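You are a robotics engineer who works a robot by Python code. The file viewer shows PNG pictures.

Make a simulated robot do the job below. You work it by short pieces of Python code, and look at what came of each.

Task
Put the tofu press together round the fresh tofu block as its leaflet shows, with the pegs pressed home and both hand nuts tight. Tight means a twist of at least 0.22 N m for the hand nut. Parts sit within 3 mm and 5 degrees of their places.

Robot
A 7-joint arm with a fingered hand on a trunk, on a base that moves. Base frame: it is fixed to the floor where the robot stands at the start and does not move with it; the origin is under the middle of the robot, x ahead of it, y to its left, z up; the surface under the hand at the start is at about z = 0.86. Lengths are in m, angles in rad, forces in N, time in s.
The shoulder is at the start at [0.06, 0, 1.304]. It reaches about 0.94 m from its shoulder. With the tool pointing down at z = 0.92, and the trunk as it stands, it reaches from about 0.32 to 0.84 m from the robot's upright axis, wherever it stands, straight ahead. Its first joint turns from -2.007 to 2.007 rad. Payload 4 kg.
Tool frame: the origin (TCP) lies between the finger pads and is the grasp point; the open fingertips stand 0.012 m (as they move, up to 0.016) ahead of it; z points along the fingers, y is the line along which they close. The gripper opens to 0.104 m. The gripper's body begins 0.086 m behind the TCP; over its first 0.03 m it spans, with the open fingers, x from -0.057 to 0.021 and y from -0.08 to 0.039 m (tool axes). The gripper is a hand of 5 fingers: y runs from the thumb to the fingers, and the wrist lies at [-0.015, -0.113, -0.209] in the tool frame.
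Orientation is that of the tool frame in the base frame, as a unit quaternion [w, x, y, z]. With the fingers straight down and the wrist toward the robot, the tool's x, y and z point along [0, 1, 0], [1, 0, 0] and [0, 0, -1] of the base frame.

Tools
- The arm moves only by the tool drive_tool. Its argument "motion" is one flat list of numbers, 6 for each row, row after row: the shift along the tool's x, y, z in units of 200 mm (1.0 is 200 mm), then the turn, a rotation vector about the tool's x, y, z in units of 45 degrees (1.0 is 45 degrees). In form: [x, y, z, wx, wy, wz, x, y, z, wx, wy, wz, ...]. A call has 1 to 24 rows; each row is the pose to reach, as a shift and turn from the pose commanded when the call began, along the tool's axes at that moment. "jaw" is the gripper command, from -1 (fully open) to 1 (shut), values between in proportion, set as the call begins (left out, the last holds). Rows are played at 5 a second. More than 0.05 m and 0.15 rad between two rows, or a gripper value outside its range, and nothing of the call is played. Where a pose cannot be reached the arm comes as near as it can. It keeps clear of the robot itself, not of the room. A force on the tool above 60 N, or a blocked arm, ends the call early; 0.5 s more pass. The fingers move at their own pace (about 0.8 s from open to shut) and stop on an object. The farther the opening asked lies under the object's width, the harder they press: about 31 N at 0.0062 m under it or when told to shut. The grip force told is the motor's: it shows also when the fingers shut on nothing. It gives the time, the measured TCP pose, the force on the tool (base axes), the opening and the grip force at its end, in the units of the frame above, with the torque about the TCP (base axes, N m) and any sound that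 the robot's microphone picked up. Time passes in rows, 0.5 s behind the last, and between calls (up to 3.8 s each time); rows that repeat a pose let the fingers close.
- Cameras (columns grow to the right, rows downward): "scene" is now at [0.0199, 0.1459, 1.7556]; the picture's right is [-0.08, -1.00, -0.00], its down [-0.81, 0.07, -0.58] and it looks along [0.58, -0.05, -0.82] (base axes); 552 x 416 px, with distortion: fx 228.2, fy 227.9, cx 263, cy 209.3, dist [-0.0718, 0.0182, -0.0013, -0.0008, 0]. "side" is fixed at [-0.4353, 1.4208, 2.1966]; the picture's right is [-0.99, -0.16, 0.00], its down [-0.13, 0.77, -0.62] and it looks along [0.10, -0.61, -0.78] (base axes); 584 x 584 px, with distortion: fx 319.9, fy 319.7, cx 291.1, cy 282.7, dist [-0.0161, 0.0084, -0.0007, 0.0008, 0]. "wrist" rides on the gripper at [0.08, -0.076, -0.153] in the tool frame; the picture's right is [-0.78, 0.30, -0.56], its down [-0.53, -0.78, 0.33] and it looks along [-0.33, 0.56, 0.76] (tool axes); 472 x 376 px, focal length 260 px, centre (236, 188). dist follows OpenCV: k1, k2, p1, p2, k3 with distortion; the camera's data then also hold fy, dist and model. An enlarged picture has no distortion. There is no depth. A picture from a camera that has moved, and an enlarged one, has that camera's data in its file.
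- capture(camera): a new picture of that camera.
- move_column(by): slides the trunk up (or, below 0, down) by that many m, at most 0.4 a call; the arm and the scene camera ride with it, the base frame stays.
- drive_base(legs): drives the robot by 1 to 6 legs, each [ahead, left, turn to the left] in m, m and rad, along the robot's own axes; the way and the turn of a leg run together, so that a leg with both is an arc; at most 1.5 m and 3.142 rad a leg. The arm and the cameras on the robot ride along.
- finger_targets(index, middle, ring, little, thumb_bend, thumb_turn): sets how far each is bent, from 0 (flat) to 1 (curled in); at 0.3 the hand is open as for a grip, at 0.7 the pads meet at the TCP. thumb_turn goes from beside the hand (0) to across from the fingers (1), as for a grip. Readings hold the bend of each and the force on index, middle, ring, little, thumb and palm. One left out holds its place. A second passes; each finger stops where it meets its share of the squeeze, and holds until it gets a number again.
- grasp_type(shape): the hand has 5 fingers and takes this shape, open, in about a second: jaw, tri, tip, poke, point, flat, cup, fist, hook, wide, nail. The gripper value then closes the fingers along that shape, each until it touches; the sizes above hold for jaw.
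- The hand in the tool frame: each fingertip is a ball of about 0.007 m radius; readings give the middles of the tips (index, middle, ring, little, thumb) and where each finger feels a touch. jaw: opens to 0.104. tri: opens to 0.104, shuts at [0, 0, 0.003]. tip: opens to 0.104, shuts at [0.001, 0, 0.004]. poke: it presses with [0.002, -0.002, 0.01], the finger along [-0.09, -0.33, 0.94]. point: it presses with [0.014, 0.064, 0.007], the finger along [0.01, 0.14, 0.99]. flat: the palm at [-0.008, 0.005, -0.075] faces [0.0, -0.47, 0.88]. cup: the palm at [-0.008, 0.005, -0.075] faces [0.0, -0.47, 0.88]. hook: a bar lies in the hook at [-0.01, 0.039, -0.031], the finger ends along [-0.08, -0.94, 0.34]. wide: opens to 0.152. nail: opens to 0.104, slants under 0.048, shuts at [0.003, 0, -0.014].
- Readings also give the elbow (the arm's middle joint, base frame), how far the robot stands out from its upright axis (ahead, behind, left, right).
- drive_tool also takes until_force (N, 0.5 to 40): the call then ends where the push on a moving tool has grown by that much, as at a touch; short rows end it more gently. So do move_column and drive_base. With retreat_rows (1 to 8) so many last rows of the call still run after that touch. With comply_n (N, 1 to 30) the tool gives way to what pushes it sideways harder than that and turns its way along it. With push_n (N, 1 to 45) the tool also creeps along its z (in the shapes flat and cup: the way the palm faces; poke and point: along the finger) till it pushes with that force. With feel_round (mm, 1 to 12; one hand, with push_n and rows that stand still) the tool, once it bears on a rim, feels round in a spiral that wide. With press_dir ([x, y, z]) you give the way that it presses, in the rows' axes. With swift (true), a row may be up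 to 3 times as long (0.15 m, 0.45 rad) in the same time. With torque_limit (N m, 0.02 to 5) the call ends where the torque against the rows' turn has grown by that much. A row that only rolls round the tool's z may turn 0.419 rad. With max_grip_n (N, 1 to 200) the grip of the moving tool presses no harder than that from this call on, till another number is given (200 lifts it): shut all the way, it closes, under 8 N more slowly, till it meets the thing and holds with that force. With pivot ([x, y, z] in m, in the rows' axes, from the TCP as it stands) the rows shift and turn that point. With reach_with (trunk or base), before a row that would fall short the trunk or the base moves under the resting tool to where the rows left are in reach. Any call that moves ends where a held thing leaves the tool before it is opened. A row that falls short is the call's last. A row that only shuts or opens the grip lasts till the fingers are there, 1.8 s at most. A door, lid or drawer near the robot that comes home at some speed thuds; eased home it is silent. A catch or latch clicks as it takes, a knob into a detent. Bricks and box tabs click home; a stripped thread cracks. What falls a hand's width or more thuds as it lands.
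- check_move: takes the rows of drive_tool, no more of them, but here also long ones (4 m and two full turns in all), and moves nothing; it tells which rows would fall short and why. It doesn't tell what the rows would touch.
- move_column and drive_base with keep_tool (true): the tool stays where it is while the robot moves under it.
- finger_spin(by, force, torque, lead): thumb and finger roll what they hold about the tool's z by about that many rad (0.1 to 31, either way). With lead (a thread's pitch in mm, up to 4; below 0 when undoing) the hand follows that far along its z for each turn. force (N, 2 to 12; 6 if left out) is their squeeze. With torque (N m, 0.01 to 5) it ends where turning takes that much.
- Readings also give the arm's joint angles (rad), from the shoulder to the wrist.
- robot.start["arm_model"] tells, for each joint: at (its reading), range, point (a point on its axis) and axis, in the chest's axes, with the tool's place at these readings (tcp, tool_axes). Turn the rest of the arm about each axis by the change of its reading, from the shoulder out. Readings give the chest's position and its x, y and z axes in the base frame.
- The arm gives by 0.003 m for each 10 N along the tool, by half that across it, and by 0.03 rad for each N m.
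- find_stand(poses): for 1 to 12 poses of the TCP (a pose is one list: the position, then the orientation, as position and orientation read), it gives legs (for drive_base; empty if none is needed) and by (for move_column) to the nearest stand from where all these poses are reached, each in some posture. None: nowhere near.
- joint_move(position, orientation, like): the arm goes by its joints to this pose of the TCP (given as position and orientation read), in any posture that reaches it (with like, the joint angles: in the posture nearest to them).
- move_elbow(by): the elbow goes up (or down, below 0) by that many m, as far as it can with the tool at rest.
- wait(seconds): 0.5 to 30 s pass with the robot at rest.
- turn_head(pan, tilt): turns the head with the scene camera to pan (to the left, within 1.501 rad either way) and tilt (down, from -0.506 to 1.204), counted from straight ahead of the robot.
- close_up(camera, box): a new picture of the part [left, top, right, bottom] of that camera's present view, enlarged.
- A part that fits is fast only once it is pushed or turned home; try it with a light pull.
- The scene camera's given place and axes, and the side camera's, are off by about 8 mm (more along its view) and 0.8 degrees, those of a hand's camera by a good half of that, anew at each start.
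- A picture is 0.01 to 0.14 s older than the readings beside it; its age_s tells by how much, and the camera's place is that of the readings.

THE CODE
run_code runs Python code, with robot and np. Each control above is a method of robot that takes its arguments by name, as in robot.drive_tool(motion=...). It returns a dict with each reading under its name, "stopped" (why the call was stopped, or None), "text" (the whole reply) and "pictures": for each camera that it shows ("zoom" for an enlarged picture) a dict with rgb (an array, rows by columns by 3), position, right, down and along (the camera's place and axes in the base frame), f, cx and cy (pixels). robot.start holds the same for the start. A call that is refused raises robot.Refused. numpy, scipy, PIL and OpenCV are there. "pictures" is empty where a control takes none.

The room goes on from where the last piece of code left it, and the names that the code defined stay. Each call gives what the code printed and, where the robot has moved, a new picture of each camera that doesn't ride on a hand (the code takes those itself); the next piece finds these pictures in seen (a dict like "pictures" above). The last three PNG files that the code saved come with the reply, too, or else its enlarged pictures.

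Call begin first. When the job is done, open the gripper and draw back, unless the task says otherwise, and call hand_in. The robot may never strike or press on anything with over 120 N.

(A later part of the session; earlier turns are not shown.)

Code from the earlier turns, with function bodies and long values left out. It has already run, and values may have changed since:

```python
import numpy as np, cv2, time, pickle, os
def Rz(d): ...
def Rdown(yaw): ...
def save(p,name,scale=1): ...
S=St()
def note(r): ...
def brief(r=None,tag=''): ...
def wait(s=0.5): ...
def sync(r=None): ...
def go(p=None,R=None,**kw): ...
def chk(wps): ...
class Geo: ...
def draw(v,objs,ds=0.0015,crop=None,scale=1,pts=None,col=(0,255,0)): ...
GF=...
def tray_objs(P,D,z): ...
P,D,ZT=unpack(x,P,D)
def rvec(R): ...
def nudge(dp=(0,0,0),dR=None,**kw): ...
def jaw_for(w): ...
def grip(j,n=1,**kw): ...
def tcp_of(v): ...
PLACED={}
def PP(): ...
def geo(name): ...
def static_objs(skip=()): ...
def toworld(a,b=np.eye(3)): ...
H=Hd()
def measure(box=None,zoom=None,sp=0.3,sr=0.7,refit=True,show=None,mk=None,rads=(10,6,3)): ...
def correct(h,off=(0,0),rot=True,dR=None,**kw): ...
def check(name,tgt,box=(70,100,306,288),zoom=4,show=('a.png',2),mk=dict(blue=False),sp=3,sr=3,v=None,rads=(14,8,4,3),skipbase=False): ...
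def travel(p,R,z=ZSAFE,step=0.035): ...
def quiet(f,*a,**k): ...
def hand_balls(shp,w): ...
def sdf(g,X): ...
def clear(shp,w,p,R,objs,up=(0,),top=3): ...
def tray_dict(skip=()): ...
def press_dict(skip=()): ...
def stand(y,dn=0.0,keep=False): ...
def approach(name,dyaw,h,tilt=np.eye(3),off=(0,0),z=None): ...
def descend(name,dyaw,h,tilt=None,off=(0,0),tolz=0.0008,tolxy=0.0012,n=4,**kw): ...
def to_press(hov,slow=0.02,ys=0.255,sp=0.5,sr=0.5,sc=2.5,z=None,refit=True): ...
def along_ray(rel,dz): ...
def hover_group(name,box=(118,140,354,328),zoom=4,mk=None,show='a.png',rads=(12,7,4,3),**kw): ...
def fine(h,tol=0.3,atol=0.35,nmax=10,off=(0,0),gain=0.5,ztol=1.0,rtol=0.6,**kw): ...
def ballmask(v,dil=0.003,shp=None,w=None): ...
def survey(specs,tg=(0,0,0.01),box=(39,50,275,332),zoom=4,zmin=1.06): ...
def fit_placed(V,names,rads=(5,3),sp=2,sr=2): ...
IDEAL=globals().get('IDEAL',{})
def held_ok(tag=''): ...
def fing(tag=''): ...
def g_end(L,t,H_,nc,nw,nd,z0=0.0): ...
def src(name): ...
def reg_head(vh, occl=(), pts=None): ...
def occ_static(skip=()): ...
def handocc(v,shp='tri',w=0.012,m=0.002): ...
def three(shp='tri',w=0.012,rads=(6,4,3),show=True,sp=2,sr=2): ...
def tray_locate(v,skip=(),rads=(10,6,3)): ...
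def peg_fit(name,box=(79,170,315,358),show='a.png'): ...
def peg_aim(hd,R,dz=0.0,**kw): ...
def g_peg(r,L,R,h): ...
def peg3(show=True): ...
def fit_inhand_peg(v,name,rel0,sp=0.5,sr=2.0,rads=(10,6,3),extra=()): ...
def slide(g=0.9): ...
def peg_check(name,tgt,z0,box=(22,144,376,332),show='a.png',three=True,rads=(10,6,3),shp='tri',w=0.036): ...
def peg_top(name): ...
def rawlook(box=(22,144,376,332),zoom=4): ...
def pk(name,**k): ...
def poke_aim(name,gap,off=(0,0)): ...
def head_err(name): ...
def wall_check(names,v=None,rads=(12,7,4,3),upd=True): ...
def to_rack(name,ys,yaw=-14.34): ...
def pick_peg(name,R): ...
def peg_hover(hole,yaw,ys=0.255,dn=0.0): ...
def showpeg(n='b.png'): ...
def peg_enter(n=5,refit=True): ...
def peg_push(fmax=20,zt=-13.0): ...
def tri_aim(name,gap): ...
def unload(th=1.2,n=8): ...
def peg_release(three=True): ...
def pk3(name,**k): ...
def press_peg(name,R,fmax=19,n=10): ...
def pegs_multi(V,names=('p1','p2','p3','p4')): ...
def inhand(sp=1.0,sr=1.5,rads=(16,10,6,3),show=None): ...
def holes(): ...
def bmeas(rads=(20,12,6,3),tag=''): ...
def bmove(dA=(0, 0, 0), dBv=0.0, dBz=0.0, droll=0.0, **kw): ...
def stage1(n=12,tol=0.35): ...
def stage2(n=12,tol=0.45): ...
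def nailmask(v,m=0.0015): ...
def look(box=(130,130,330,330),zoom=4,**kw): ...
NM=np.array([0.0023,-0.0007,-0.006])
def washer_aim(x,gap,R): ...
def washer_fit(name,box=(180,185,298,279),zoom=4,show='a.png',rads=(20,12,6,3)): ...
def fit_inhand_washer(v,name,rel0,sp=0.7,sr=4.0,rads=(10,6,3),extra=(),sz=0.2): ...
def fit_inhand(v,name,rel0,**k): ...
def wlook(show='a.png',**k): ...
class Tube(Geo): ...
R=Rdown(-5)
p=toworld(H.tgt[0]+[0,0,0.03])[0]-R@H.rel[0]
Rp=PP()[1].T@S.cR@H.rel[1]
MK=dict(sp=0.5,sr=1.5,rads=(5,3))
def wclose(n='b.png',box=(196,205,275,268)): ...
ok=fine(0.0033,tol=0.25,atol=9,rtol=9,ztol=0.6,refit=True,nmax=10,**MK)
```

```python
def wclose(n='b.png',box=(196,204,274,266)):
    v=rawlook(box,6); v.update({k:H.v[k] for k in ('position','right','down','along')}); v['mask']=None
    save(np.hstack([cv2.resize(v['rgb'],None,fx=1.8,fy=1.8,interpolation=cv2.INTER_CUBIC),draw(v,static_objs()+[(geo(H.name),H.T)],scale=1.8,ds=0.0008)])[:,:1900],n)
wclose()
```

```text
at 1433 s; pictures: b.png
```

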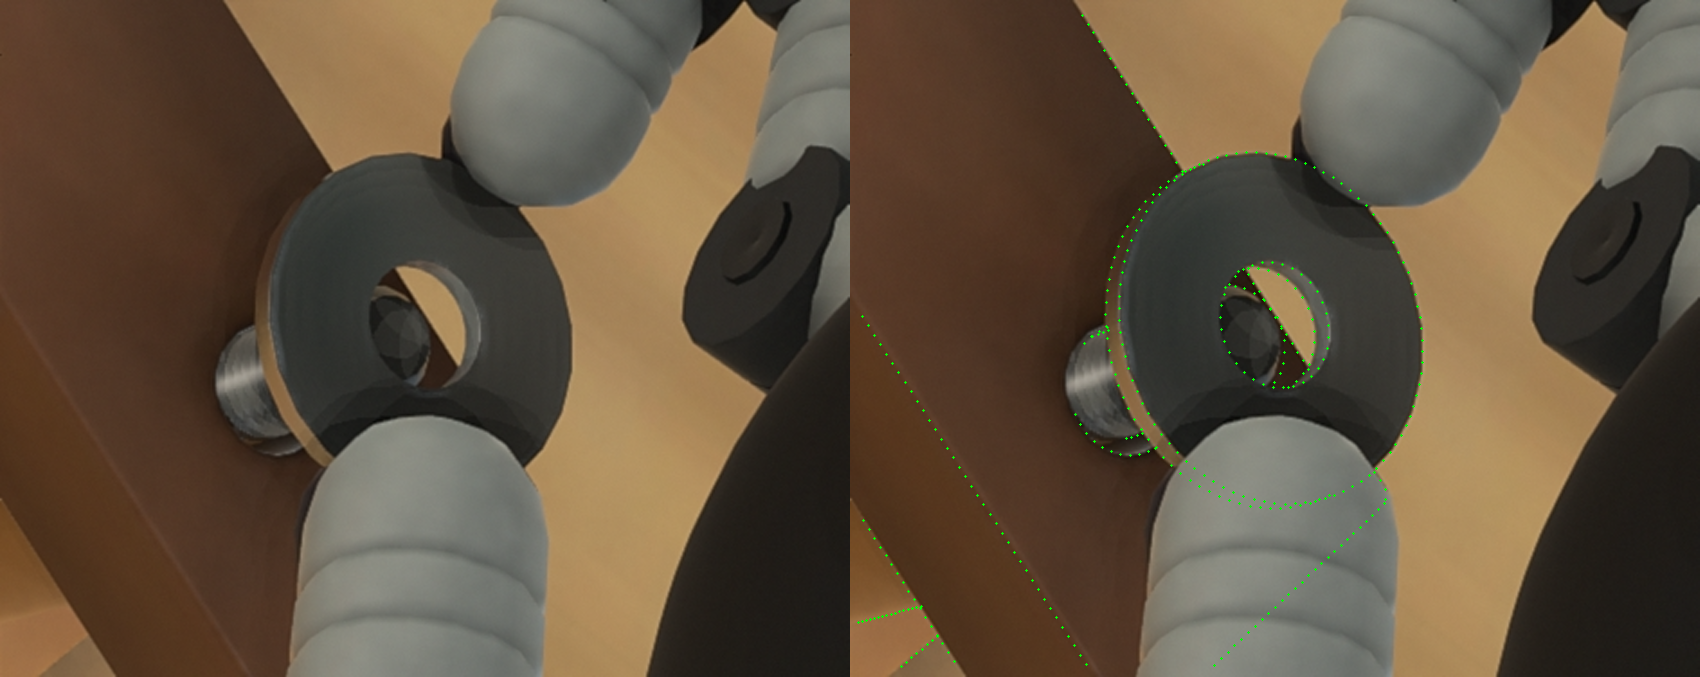

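```python
def wdown(zt=-3.0,n=14,dz=1.0):
    for i in range(n):
        e=H.e[0]; r0=H.rel
        if e[2]<zt: return True
        big=np.abs(e[:2]).max()>0.45 and e[2]>-0.5
        d=np.r_[-0.5*e[:2]*(np.abs(e[:2])>0.15),0 if (big and e[2]<1.6) else -dz]/1000
        r=nudge(PP()[1]@d,step=0.001,hold=3); F=r['mean force']; quiet(measure,refit=True,sp=0.4,sr=2.5,rads=(5,3))
        tw=np.degrees(np.linalg.norm(rvec(H.rel[1]@r0[1].T))); print('   F',F,'ff',r['finger forces'][0],r['finger forces'][4],'tw %.1f'%tw)
        if tw>7 or F[2]>2.0: return False
    return False
ok=wdown(); print(ok); wclose()
```

```text
washer in tool [ 3.   -2.11 -5.94] tilt [ 2.3 -0.7] sd [0.09 0.1  0.18 0.32 0.44]
  PART err mm [0.31 0.03 3.31] deg [-2.    1.84 -0.2 ] | tcp [0.6278 0.2829 1.0175] cmd [0.6274 0.2796 1.0181]
   F [0.0, -0.32, -0.5] ff 3.0 3.1 tw 0.1
  washer in tool [ 3.  -2.1 -5.9] tilt [ 2.3 -0.7] sd [0.09 0.1  0.18 0.32 0.44]
  PART err mm [0.46 0.05 1.34] deg [-1.91  1.8  -0.19] | tcp [0.6279 0.283  1.0156] cmd [0.6273 0.2794 1.0171]
   F [0.33, 0.18, -0.18] ff 3.3 3.3 tw 0.1
  washer in tool [ 3.65 -1.5  -5.89] tilt [ 1.9 -1.2] sd [0.09 0.1  0.18 0.34 0.5 ]
  PART err mm [ 0.52 -0.56  1.53] deg [-2.15  1.2  -0.19] | tcp [0.6277 0.2821 1.0158] cmd [0.6272 0.2792 1.0171]
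   F [0.09, -0.22, 0.01] ff 3.5 3.6 tw 0.7
  washer in tool [ 3.68 -1.48 -5.88] tilt [ 1.9 -1.2] sd [0.09 0.1  0.18 0.33 0.49]
  PART err mm [0.08 0.46 0.7 ] deg [-2.16  1.28 -0.22] | tcp [0.6266 0.2823 1.015 ] cmd [0.6268 0.2792 1.0171]
   F [-0.15, 0.17, -0.23] ff 3.6 3.6 tw 0.1
  washer in tool [ 3.33 -1.66 -5.88] tilt [ 2.5 -1. ] sd [0.09 0.1  0.18 0.34 0.51]
  PART err mm [-0.26  0.4   0.73] deg [-2.24  1.84 -0.2 ] | tcp [0.6267 0.2823 1.015 ] cmd [0.627  0.2791 1.0171]
   F [-0.15, -0.07, 0.0] ff 3.1 3.2 tw 0.6
  washer in tool [ 3.29 -1.66 -5.87] tilt [ 2.6 -0.8] sd [0.09 0.1  0.18 0.34 0.51]
  PART err mm [ 0.29 -0.32 -0.57] deg [-2.15  2.09 -0.18] | tcp [0.6276 0.2824 1.0137] cmd [0.6272 0.279  1.0161]
   F [0.16, -0.01, 0.03] ff 3.2 3.2 tw 0.3
  washer in tool [ 3.29 -1.66 -5.87] tilt [ 2.6 -0.8] sd [0.09 0.1  0.18 0.34 0.51]
  PART err mm [ 0.23  0.01 -0.17] deg [-2.11  2.07 -0.19] | tcp [0.6273 0.2825 1.0141] cmd [0.627  0.279  1.0151]
   F [0.05, -0.05, -0.15] ff 3.2 3.2 tw 0.0
  washer in tool [ 4.01 -1.68 -5.78] tilt [ 0.8 -0.2] sd [0.1  0.1  0.18 0.31 0.48]
  PART err mm [-0.37 -0.16 -1.68] deg [-0.78  0.82 -0.19] | tcp [0.6271 0.2812 1.0127] cmd [0.627  0.2789 1.0141]
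   F [0.11, 0.8, 0.16] ff 2.7 2.8 tw 1.8
  washer in tool [ 4.29 -1.55 -5.81] tilt [0.  0.3] sd [0.1  0.1  0.18 0.31 0.46]
  PART err mm [ 0.19  0.71 -2.95] deg [ 0.04  0.34 -0.22] | tcp [0.6265 0.2819 1.0114] cmd [0.627  0.2791 1.0131]
   F [1.2, -0.51, 0.45] ff 3.4 2.5 tw 0.9
  washer in tool [ 4.29 -1.6  -5.85] tilt [0.2 0.3] sd [0.1  0.1  0.18 0.31 0.46]
  PART err mm [ 0.23  0.75 -3.84] deg [ 0.03  0.49 -0.21] | tcp [0.6265 0.282  1.0105] cmd [0.6272 0.2788 1.0121]
   F [0.53, -0.41, 0.22] ff 3.2 2.7 tw 0.1
True
at 1444 s; pictures: scene, side, b.png
```

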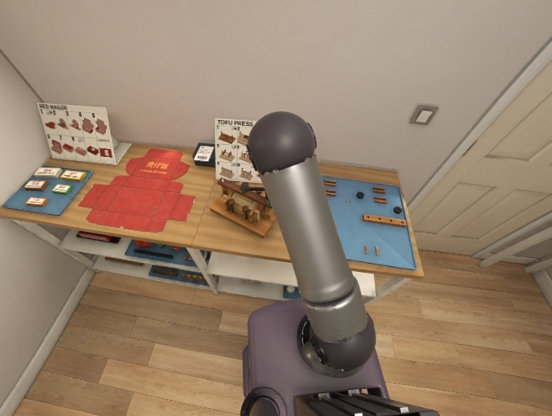

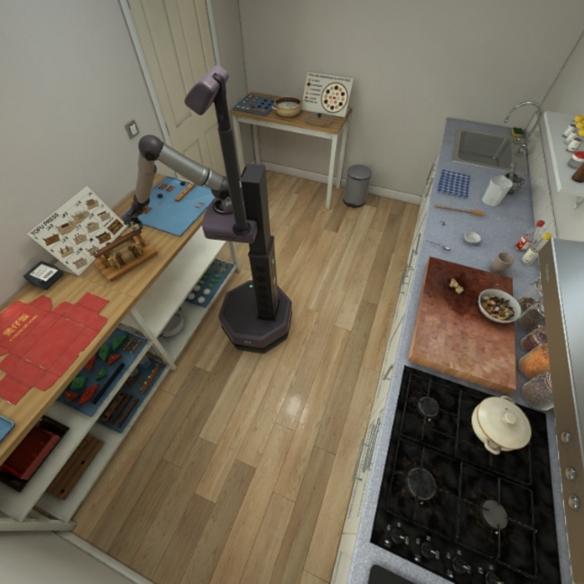

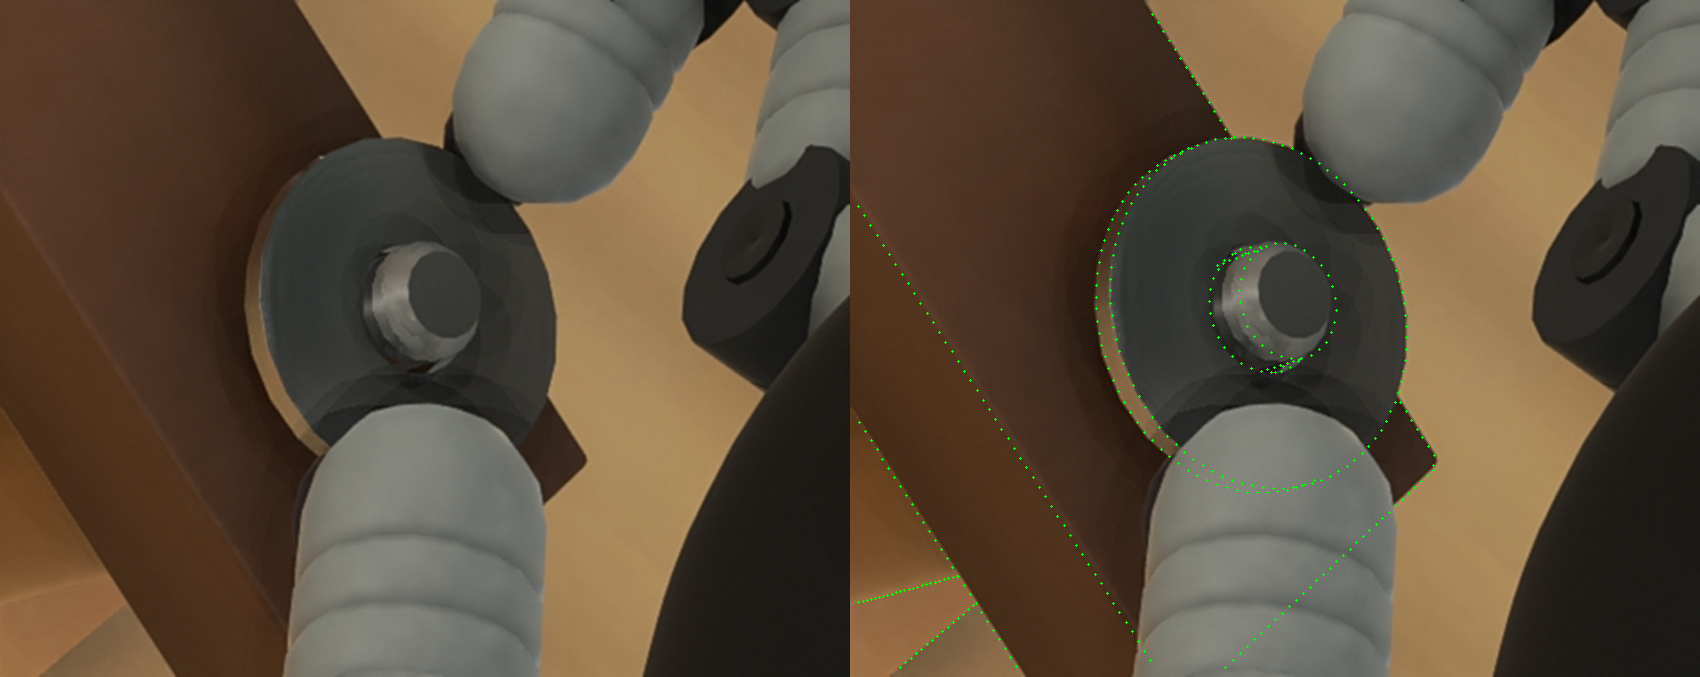

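```python
r=nudge([0.0002,-0.0002,-0.0105],step=0.001,until_force=2.5,hold=3); brief(); quiet(measure,refit=True,sp=0.5,sr=2.5,rads=(6,4,3))
r=grip(jaw_for(0.03),n=6); brief()
r=nudge([0,0,0.03],step=0.005,hold=1); brief()
PLACED['w1']=(np.array([-0.115,0,0.1124]),np.eye(3)); IDEAL['w1']=PLACED['w1']
T=quiet(check,'w1',IDEAL['w1'],box=(62,91,298,373),mk={'x':0},sp=1,sr=2,rads=(6,4,3),show=('a.png',3))
```

```text
p [0.6273 0.2792 1.0016] yaw -5.11 z [ 0.  0. -1.] F [0.01, 0.05, 0.0] T [0.0, 0.01, -0.04] open 0.0161 gf 2.6 ff [3.0, 0.1, 0.0, 0.0, 2.6, 0.0] stop None 
  washer in tool [ 4.27 -1.65 -5.85] tilt [0.4 0. ] sd [0.1  0.1  0.18 0.34 0.55]
  PART err mm [  0.46   0.69 -13.63] deg [-0.39  0.48 -0.21] | tcp [0.6268 0.2821 1.0007] cmd [0.6274 0.2786 1.0016]
 p [0.6271 0.2794 1.0015] yaw -5.11 z [ 0.  0. -1.] F [0.27, 0.05, 0.13] T [0.0, 0.02, 0.01] open 0.0293 gf 0.0 ff [0.0, 0.1, 0.0, 0.0, 0.1, 0.0] stop None 
 p [0.6252 0.2773 1.0318] yaw -5.11 z [ 0.  0. -1.] F [0.6, -0.7, 0.0] T [0.0, 0.01, -0.02] open 0.0293 gf 0.0 ff [0.1, 0.1, 0.0, 0.0, 0.1, 0.1] stop None 
  CHECK w1 mm [-0.32 -0.02 -0.73] deg [-0.38 -0.13 -0.  ] sd [0.22 0.26 0.54 0.58 0.59 2.  ]
at 1451 s; pictures: scene, side, a.png
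```

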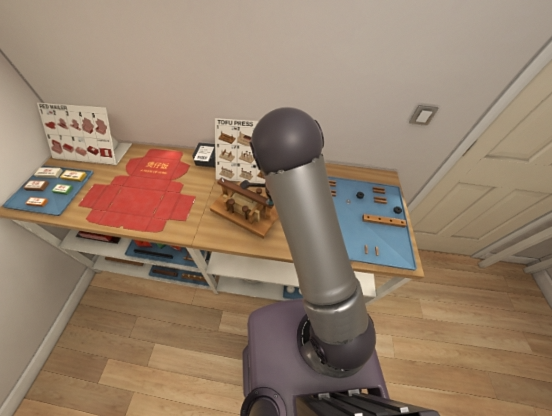

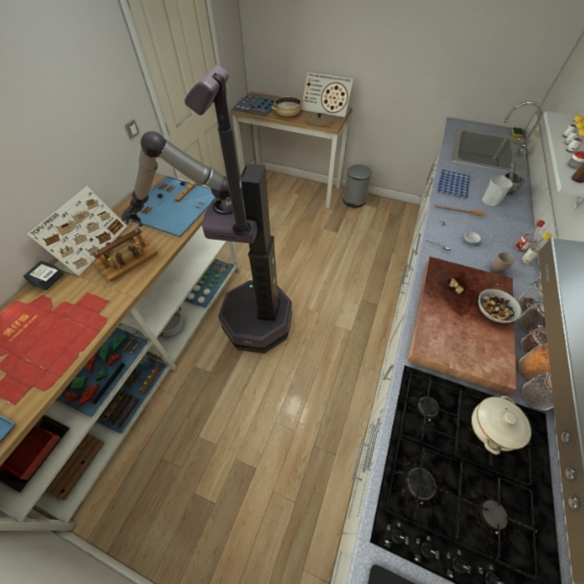

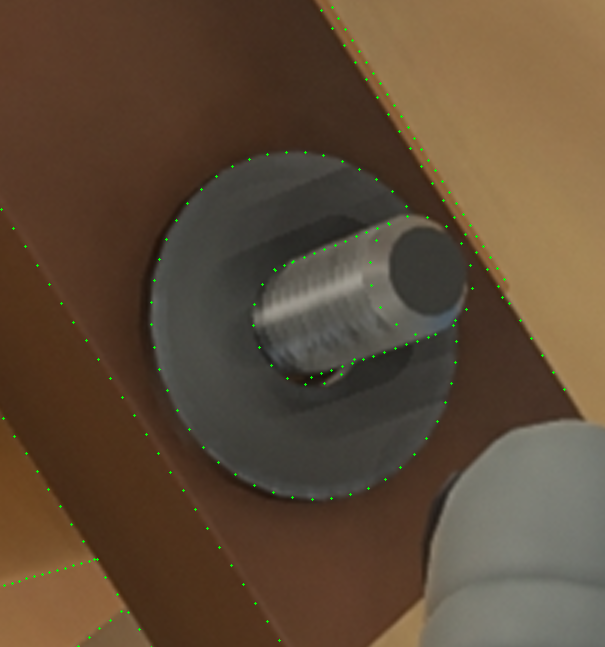

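```python
go([S.cp[0],S.cp[1],1.09],step=0.03); stand(0.08)
R=Rdown(-5); p=np.array([P['w2'][0],P['w2'][1],ZT+0.05]); travel(p,R,1.09); go(p,R,hold=1,step=0.02,jaw=jaw_for(0.036),max_grip_n=18); print(S.last['joint angles'])
v=look((62,91,298,373),4); save(draw(v,tray_objs(P,D,ZT)),'b.png')
x=washer_fit('w2',box=(160,200,278,294)); washer_aim(x,0.015,R)
x=washer_fit('w2',box=(170,190,288,284)); washer_aim(x,0.005,R)
x=washer_fit('w2')
for i in range(5):
    if np.abs(H.wt[:2]-NM[:2]).max()<0.0007: break
    t,Rt=tcp_of(H.v); d=x-Rt@NM-t; d[2]=0; nudge(d*0.6,hold=1); x=washer_fit('w2')
brief()
```

```text
base at [0.0163, 0.0869, 1.2766]
[0.545, 1.255, 0.3, 1.206, -0.199, 0.098, -0.258]
  washer [ 0.7089 -0.1164  0.8647] in tool [-2.84 -0.11 50.78]
  washer [ 0.7102 -0.1155  0.8652] in tool [ 1.2  -0.93  9.74]
  washer [ 0.7095 -0.1158  0.8645] in tool [ 1.82 -1.31 -2.91]
 p [ 0.7098 -0.1192  0.8622] yaw -5.11 z [ 0.0042 -0.0016 -1.    ] F [0.1, -0.8, 1.0] T [0.01, 0.01, -0.01] open 0.035 gf 0.0 ff [0.0, 0.0, 0.0, 0.1, 0.0, 0.0] stop None
at 1463 s; pictures: scene, side, b.png, a.png
```

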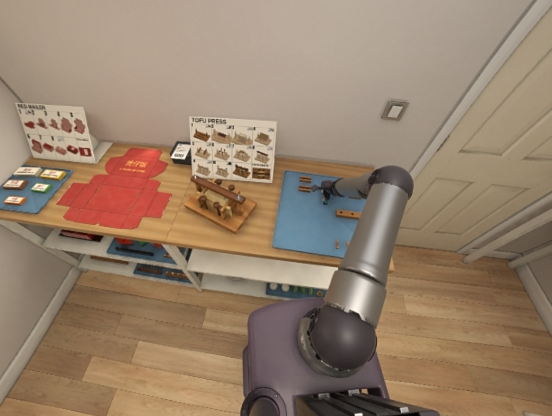

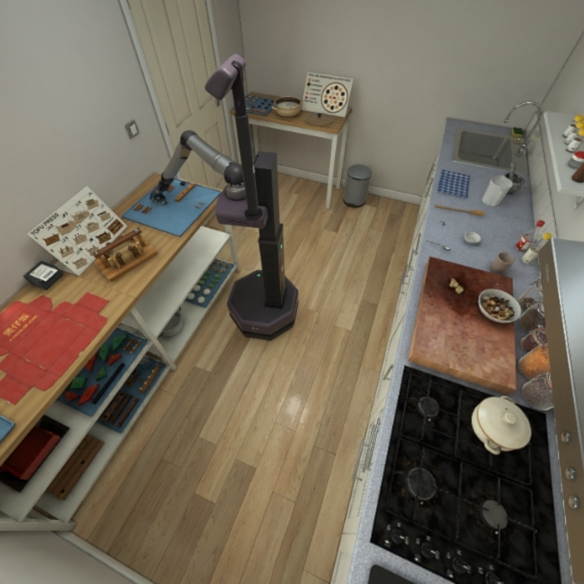

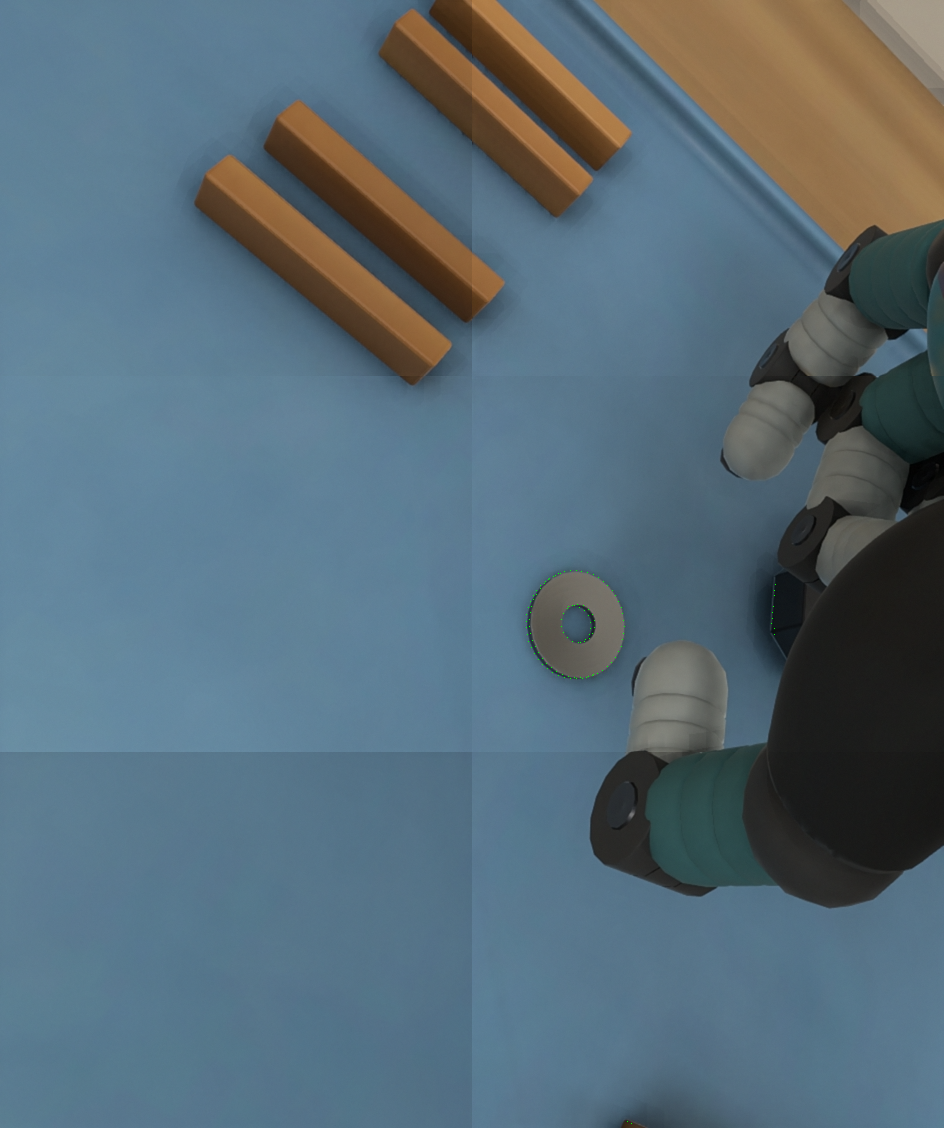

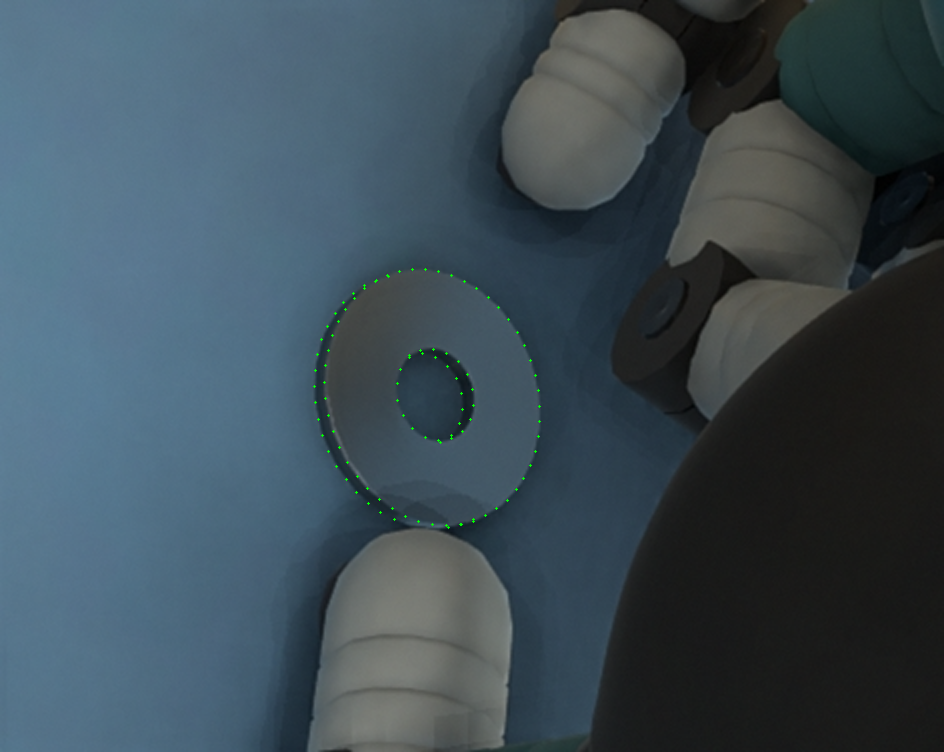

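```python
r=note(robot.drive_tool(motion=[0.0]*6*10,push_n=3)); sync(r); brief(); x=washer_fit('w2')
assert abs(H.wt[0]-0.002)<0.002 and r['ft_force'][2]>1.5
r=note(robot.drive_tool(motion=[0.0]*6*16,jaw=1.0,max_grip_n=5.5,push_n=3)); sync(r); brief(); fing(); print(r['touch']); x=washer_fit('w2',rads=(10,6,3))
H.name='w2'; H.rel=(H.wt.copy(),np.diag([1.,-1,-1]))
r=nudge([0,0,0.009],step=0.004,hold=2); brief(); wlook('a.png',rads=(5,3),sr=1.5)
wait(3); fing(); wlook('b.png',rads=(5,3),sr=1.5)
```

```text
p [ 0.7088 -0.1189  0.8588] yaw -5.19 z [ 0.0085 -0.0004 -1.    ] F [0.62, 0.09, 2.13] T [0.02, -0.06, -0.01] open 0.0365 gf 0.0 ff [2.9, 0.1, 0.0, 0.1, 0.0, 0.0] stop None 
  washer [ 0.7089 -0.1167  0.8652] in tool [ 1.44 -0.97 -6.24]
 p [ 0.7085 -0.1192  0.8585] yaw -5.19 z [ 0.0055 -0.0031 -1.    ] F [-0.27, -0.48, 2.82] T [0.02, -0.03, -0.02] open 0.0185 gf 5.9 ff [8.3, 0.0, 0.0, 0.0, 6.6, 0.1] stop None 
 t 1469.3 open 0.0185 gf 5.9 [8.3, 0.0, 0.0, 0.0, 6.6, 0.1] [  3.4  15.2 -14.3] [ -6.9  -2.9 -58.8] [  3.1 -17.3 -14.9]
[[0.0028, 0.0121, -0.0084], None, None, None, [0.0045, -0.0137, -0.0081]]
  washer [ 0.7102 -0.1158  0.8652] in tool [ 2.16 -0.17 -6.53]
 p [ 0.7073 -0.1194  0.8667] yaw -5.19 z [ 0.0055 -0.0031 -1.    ] F [-0.32, -0.16, -0.28] T [-0.02, 0.02, 0.0] open 0.0186 gf 5.6 ff [5.5, 0.0, 0.1, 0.1, 5.5, 0.0] stop None 
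  fit: n 216 median px 0.15 in 1px 0.88
  washer in tool [ 2.15 -0.15 -6.54] tilt [-0.5  0.9] sd [0.09 0.1  0.18 0.28 0.41]
 t 1473.4 open 0.0185 gf 3.0 [3.0, 0.1, 0.0, 0.1, 2.7, 0.0] [  2.9  15.2 -13.9] [ -8.3  -2.7 -52.8] [  2.7 -19.8 -14.5]
  fit: n 218 median px 0.20 in 1px 0.88
  washer in tool [ 1.98 -0.93 -6.5 ] tilt [-0.3  0.7] sd [0.09 0.1  0.18 0.29 0.41]
at 1473 s; pictures: scene, side, a.png, b.png
```

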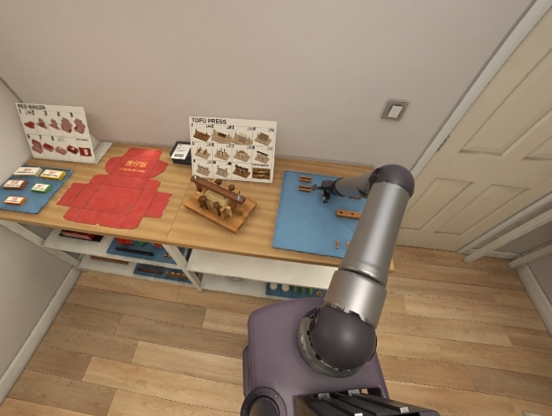

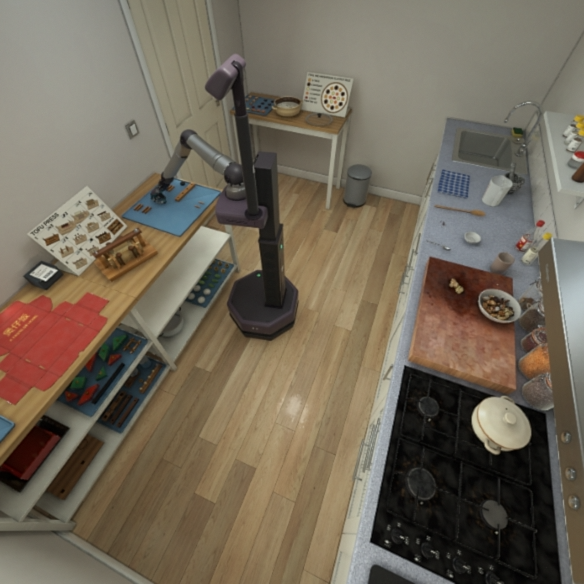

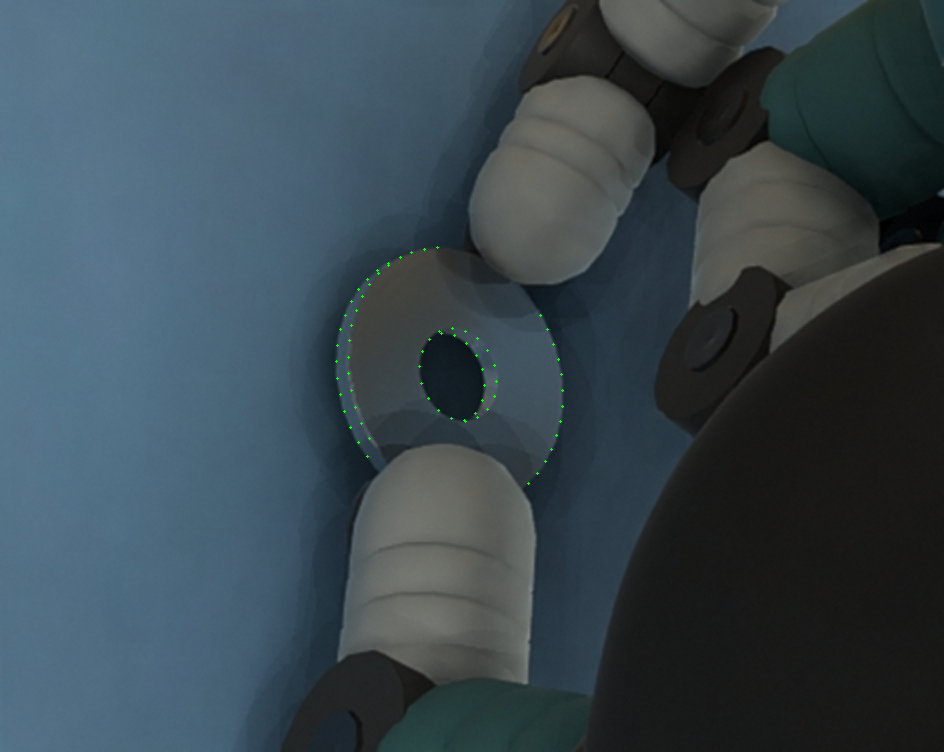

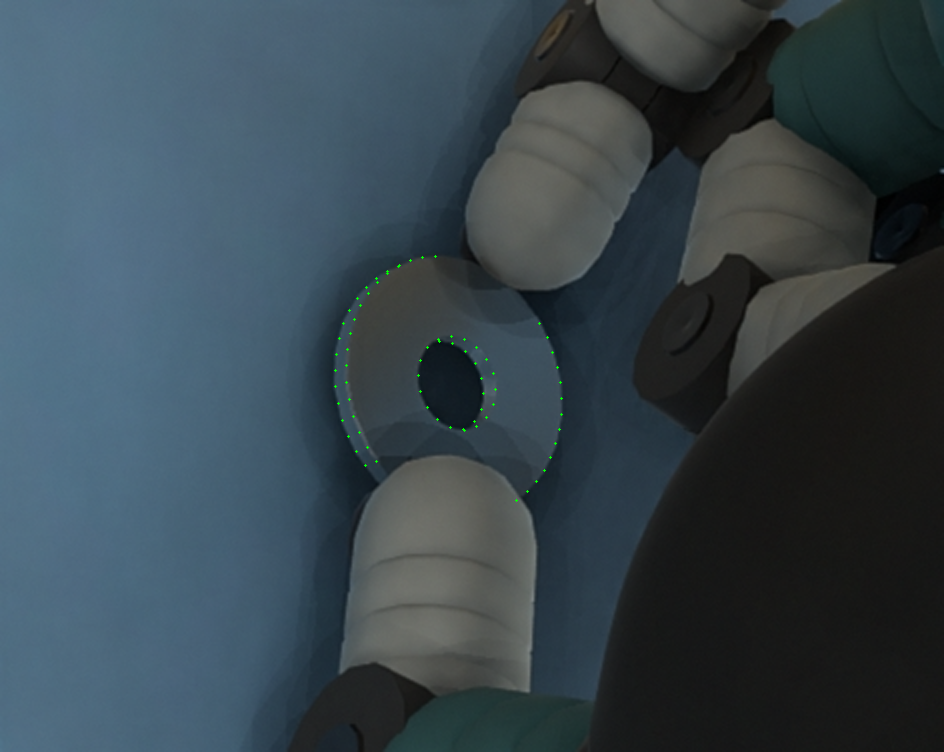

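```python
P.pop('w2')
go([S.cp[0],S.cp[1],1.09],step=0.008,hold=1); go([0.62,-0.06,1.09],step=0.02,hold=1); fing()
stand(0.37); fing()
H.tgt=(np.array([0.115,0,0.1292]),np.eye(3)); R=Rdown(72)
p=toworld(H.tgt[0]+[0,0,0.03])[0]-R@H.rel[0]; print(chk([([p[0],p[1],1.09],R),(p-[0,0,0.05],R)]))
go([p[0],p[1],1.09],R,step=0.02,astep=0.06); go(p,R,step=0.01,hold=2); fing(); print(S.last['joint angles'],S.last['elbow'])
Rp=PP()[1].T@S.cR@H.rel[1]; H.tgt=(H.tgt[0],Rz(np.degrees(np.arctan2(Rp[1,0],Rp[0,0]))))
H.box=(62,185,298,373)
quiet(measure,refit=True,sp=0.7,sr=1.5,rads=(10,6,3)); correct(0.012,rot=False,step=0.005); measure(refit=True,**MK)
save(draw(H.v,static_objs()+[(geo('w2'),H.T)]),'a.png')
```

```text
t 1481.7 open 0.0185 gf 3.5 [2.7, 0.0, 0.0, 0.0, 2.6, 0.0] [  2.9  15.2 -13.9] [ -8.3  -2.7 -52.8] [  2.7 -19.8 -14.5]
  base at [0.09, 0.3704, 1.2762]
 t 1484.1 open 0.0185 gf 3.4 [2.7, 0.1, 0.0, 0.0, 2.7, 0.1] [  2.9  15.2 -13.9] [ -8.3  -2.7 -52.8] [  2.7 -19.8 -14.5]
every row is in reach
fingertips at the last pose, as now bent (base frame): [[0.758, 0.49, 1.007], [0.763, 0.47, 1.046], [0.778, 0.462, 1.054], [0.788, 0.456, 1.06], [0.748, 0.458, 1.008]]
 t 1491.2 open 0.0185 gf 3.2 [2.6, 0.0, 0.0, 0.1, 2.6, 0.0] [  2.9  15.2 -13.9] [ -8.3  -2.7 -52.8] [  2.7 -19.8 -14.5]
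[0.48, 1.255, 0.976, 1.175, -0.384, 0.799, -1.134] [0.4446, 0.2194, 1.3854]
  washer in tool [ 2.24 -1.01 -6.47] tilt [-2.2  0.8] sd [0.12 0.07 0.18 0.45 0.25]
  PART err mm [ 1.03  3.17 29.73] deg [ 1.75  1.33 -0.13] | tcp [0.7554 0.479  1.0434] cmd [0.7572 0.4764 1.0436]
  fit: n 878 median px 0.47 in 1px 0.85
  view corr [[-0.79 -0.59  0.53 -1.18 -0.96 -2.65]]
  fit: n 225 median px 0.31 in 1px 0.90
  washer in tool [ 2.27 -1.01 -6.45] tilt [-2.4  0.2] sd [0.12 0.07 0.18 0.41 0.24]
  PART err mm [-0.92 -1.87 11.24] deg [ 2.08  0.83 -0.09] | tcp [0.7585 0.4745 1.0249] cmd [0.7592 0.4737 1.0259]
at 1492 s; pictures: scene, side, a.png
```

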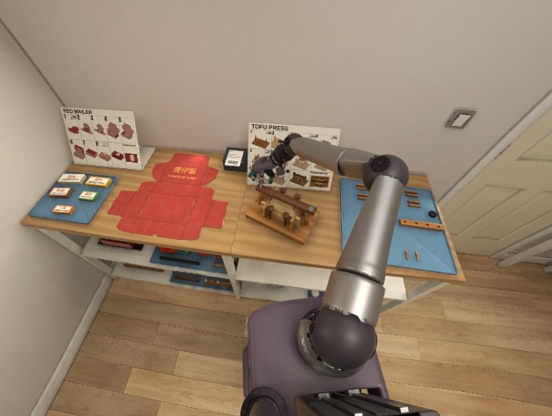

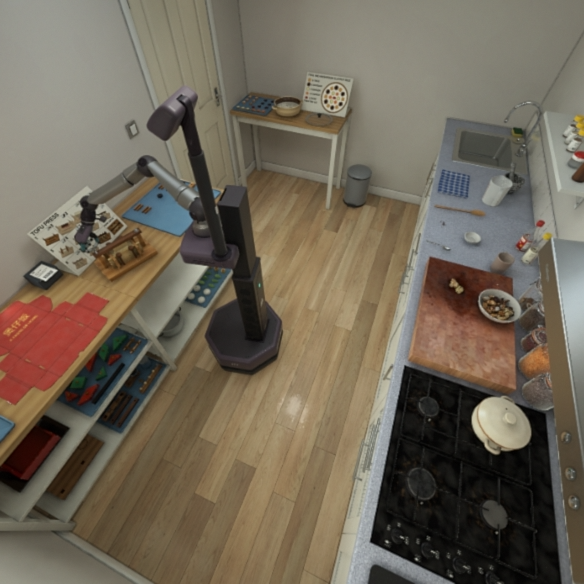

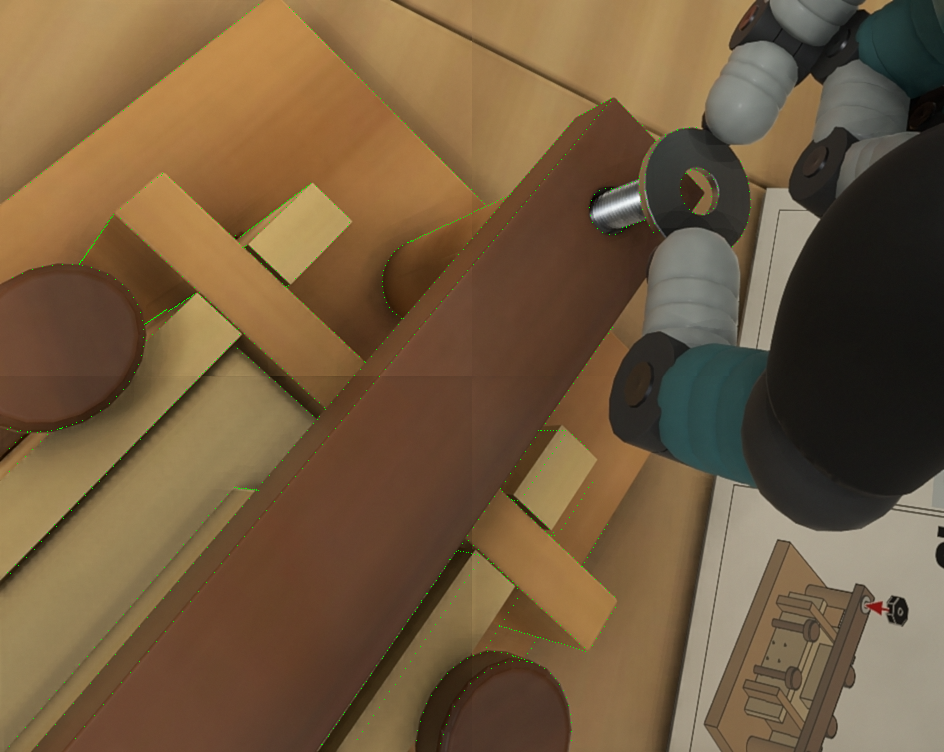

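```python
wall_check(['l1'])
correct(0.004,rot=False,step=0.003); quiet(measure,refit=True,**MK)
ok=fine(0.0033,tol=0.35,atol=9,rtol=9,ztol=0.7,refit=True,nmax=6,**MK); print(ok); fing()
ok=wdown(n=18); print(ok); wclose()
```

```text
l1 mm [ 0.01 -0.19  0.1 ] deg [-0.16  0.08  0.01]
  washer in tool [ 2.27 -1.01 -6.45] tilt [-2.4  0.1] sd [0.12 0.07 0.18 0.4  0.24]
  PART err mm [0.1  0.23 4.49] deg [ 2.12  0.74 -0.14] | tcp [0.7574 0.4766 1.0182] cmd [0.7582 0.4756 1.0187]
  washer in tool [ 2.27 -1.01 -6.44] tilt [-2.4  0.1] sd [0.12 0.07 0.18 0.4  0.24]
  PART err mm [0.1  0.61 3.25] deg [ 2.12  0.74 -0.11] | tcp [0.757  0.4768 1.017 ] cmd [0.7582 0.4754 1.0181]
  washer in tool [ 2.27 -1.   -6.43] tilt [-2.3  0.2] sd [0.12 0.07 0.18 0.4  0.25]
  PART err mm [-0.18  0.27  3.12] deg [ 2.04  0.8  -0.13] | tcp [0.7572 0.4763 1.0168] cmd [0.7585 0.4752 1.0181]
True
 t 1494.3 open 0.0185 gf 3.2 [2.6, 0.0, 0.0, 0.1, 2.6, 0.0] [  2.9  15.2 -13.9] [ -8.3  -2.7 -52.8] [  2.7 -19.8 -14.5]
  washer in tool [ 2.27 -0.99 -6.42] tilt [-2.3  0.2] sd [0.12 0.07 0.18 0.41 0.25]
  PART err mm [0.22 0.33 2.25] deg [ 2.03  0.8  -0.12] | tcp [0.7573 0.4767 1.016 ] cmd [0.7586 0.4752 1.0171]
   F [0.44, -0.37, -0.21] ff 2.6 2.6 tw 0.0
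  washer in tool [ 2.27 -0.98 -6.4 ] tilt [-2.3  0.2] sd [0.12 0.07 0.18 0.42 0.25]
  PART err mm [-0.31 -0.11  1.36] deg [ 1.96  0.86 -0.13] | tcp [0.7574 0.476  1.0151] cmd [0.7587 0.4751 1.0161]
   F [-0.22, -0.18, 0.56] ff 2.6 2.5 tw 0.1
  washer in tool [ 2.26 -0.96 -6.37] tilt [-2.2  0.2] sd [0.12 0.07 0.18 0.42 0.26]
  PART err mm [ 0.07 -0.03  0.42] deg [ 1.88  0.8  -0.11] | tcp [0.7575 0.4763 1.0142] cmd [0.7588 0.4752 1.0151]
   F [-0.03, -0.2, 0.1] ff 2.6 2.6 tw 0.1
  fit: n 173 median px 1.07 in 1px 0.48
  washer in tool [ 2.16 -0.73 -6.44] tilt [0.9 3.3] sd [0.13 0.08 0.18 0.66 0.62]
  PART err mm [ 0.43 -1.16 -0.06] deg [-1.93  2.94 -0.18] | tcp [0.7585 0.4758 1.0136] cmd [0.7588 0.4752 1.0141]
   F [-0.4, 0.57, 0.25] ff 2.7 2.2 tw 4.4
  fit: n 180 median px 1.00 in 1px 0.50
  washer in tool [ 2.13 -0.72 -6.47] tilt [1.8 4.1] sd [0.13 0.08 0.18 0.69 0.56]
  PART err mm [ 0.35 -0.48 -0.11] deg [-3.04  3.41 -0.22] | tcp [0.7579 0.4761 1.0136] cmd [0.7582 0.4753 1.0141]
   F [-0.27, 0.23, 0.13] ff 2.6 2.3 tw 1.2
  washer in tool [ 2.43 -0.78 -6.36] tilt [-1.9  1.1] sd [0.12 0.07 0.18 0.54 0.27]
  PART err mm [-0.17  0.26 -0.08] deg [ 1.36  1.65 -0.13] | tcp [0.7573 0.4761 1.0137] cmd [0.7579 0.4753 1.0141]
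   F [1.5, 1.31, -0.18] ff 5.9 4.3 tw 4.8
  washer in tool [ 2.6  -0.73 -6.34] tilt [-2.6 -0.6] sd [0.12 0.07 0.18 0.48 0.26]
  PART err mm [-0.45  0.1  -1.72] deg [ 2.47  0.1  -0.09] | tcp [0.7574 0.4757 1.0121] cmd [0.758  0.4753 1.0131]
   F [0.97, 1.29, -0.11] ff 7.3 5.9 tw 1.9
  washer in tool [ 2.72 -0.78 -6.33] tilt [-3.6 -1.1] sd [0.12 0.07 0.18 0.46 0.25]
  PART err mm [-0.34  0.17 -3.61] deg [ 3.58 -0.05 -0.1 ] | tcp [0.7575 0.4758 1.0102] cmd [0.7582 0.4755 1.0121]
   F [0.04, -0.09, -0.38] ff 6.7 6.6 tw 1.1
True
at 1503 s; pictures: scene, side, b.png
```

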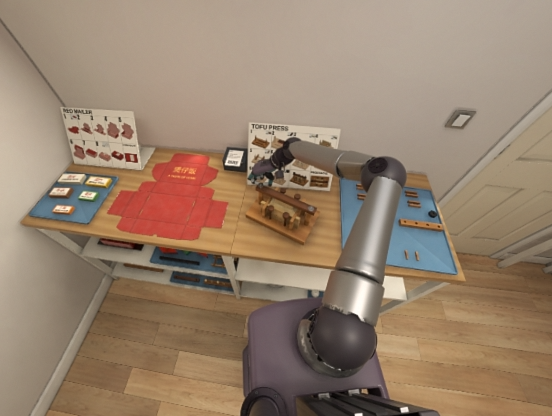

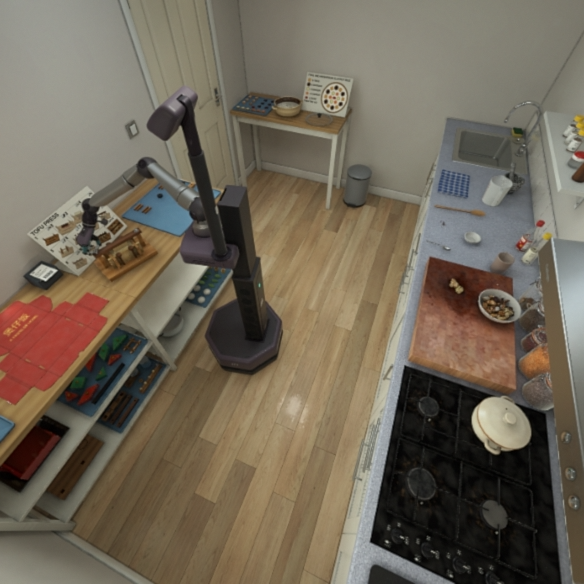

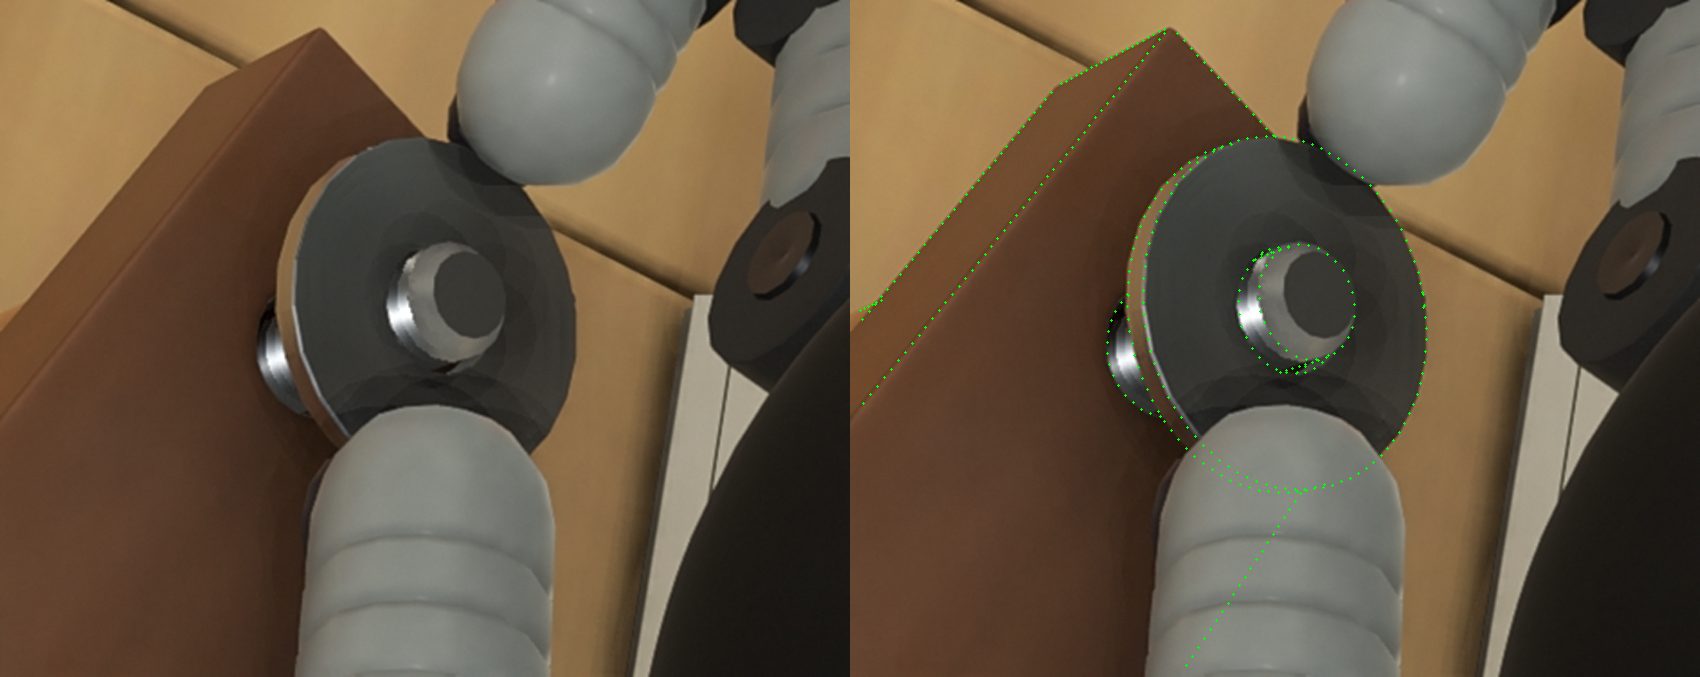

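```python
r=nudge([0.0,0.0,-0.0105],step=0.001,until_force=3,hold=3); brief(); quiet(measure,refit=True,sp=0.5,sr=2.5,rads=(6,4,3))
r=grip(jaw_for(0.03),n=6); brief()
r=nudge([0,0,0.03],step=0.005,hold=1); brief()
PLACED['w2']=(np.array([0.115,0,0.1122]),np.eye(3)); IDEAL['w2']=PLACED['w2']
T=quiet(check,'w2',IDEAL['w2'],box=(62,185,298,373),mk={'x':0},sp=1,sr=2,rads=(6,4,3),show=('a.png',3))
go([S.cp[0],S.cp[1],1.10],step=0.03)
go([0.70,0.30,1.12],Rdown(-35),step=0.03,astep=0.1,hold=2)
v=rawlook((120,0,356,188),4); save(v,'b.png',1.5); print(S.last['joint angles'])
```

```text
p [0.7581 0.4751 1.001 ] yaw 71.94 z [ 0.002  -0.0003 -1.    ] F [0.17, 0.15, -0.41] T [0.01, 0.01, -0.03] open 0.0173 gf 5.8 ff [6.6, 0.0, 0.1, 0.0, 6.7, 0.0] stop None 
  washer in tool [ 2.69 -0.76 -6.25] tilt [-2.4 -0.7] sd [0.13 0.08 0.19 0.55 0.32]
  PART err mm [  0.45   0.65 -13.41] deg [ 2.3  -0.03 -0.1 ] | tcp [0.7575 0.4767 1.0005] cmd [0.7582 0.4755 1.0016]
 p [0.7575 0.4733 1.0011] yaw 71.94 z [ 0.002  -0.0003 -1.    ] F [0.09, -0.1, 0.0] T [0.01, 0.02, 0.04] open 0.0297 gf 0.1 ff [0.0, 0.0, 0.0, 0.1, 0.1, 0.0] stop None 
 p [0.7577 0.4754 1.0313] yaw 71.94 z [ 0.002  -0.0003 -1.    ] F [0.3, -0.9, -0.6] T [-0.03, 0.03, 0.01] open 0.0297 gf 0.0 ff [0.0, 0.0, 0.0, 0.0, 0.0, 0.1] stop None 
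  CHECK w2 mm [ 0.44  0.39 -0.41] deg [-0.26  0.04 -0.  ] sd [0.31 0.17 0.57 0.62 0.61 2.  ]
[-0.389, 0.651, -0.567, 1.747, -0.084, 0.274, 0.695]
at 1516 s; pictures: scene, side, a.png, b.png
```

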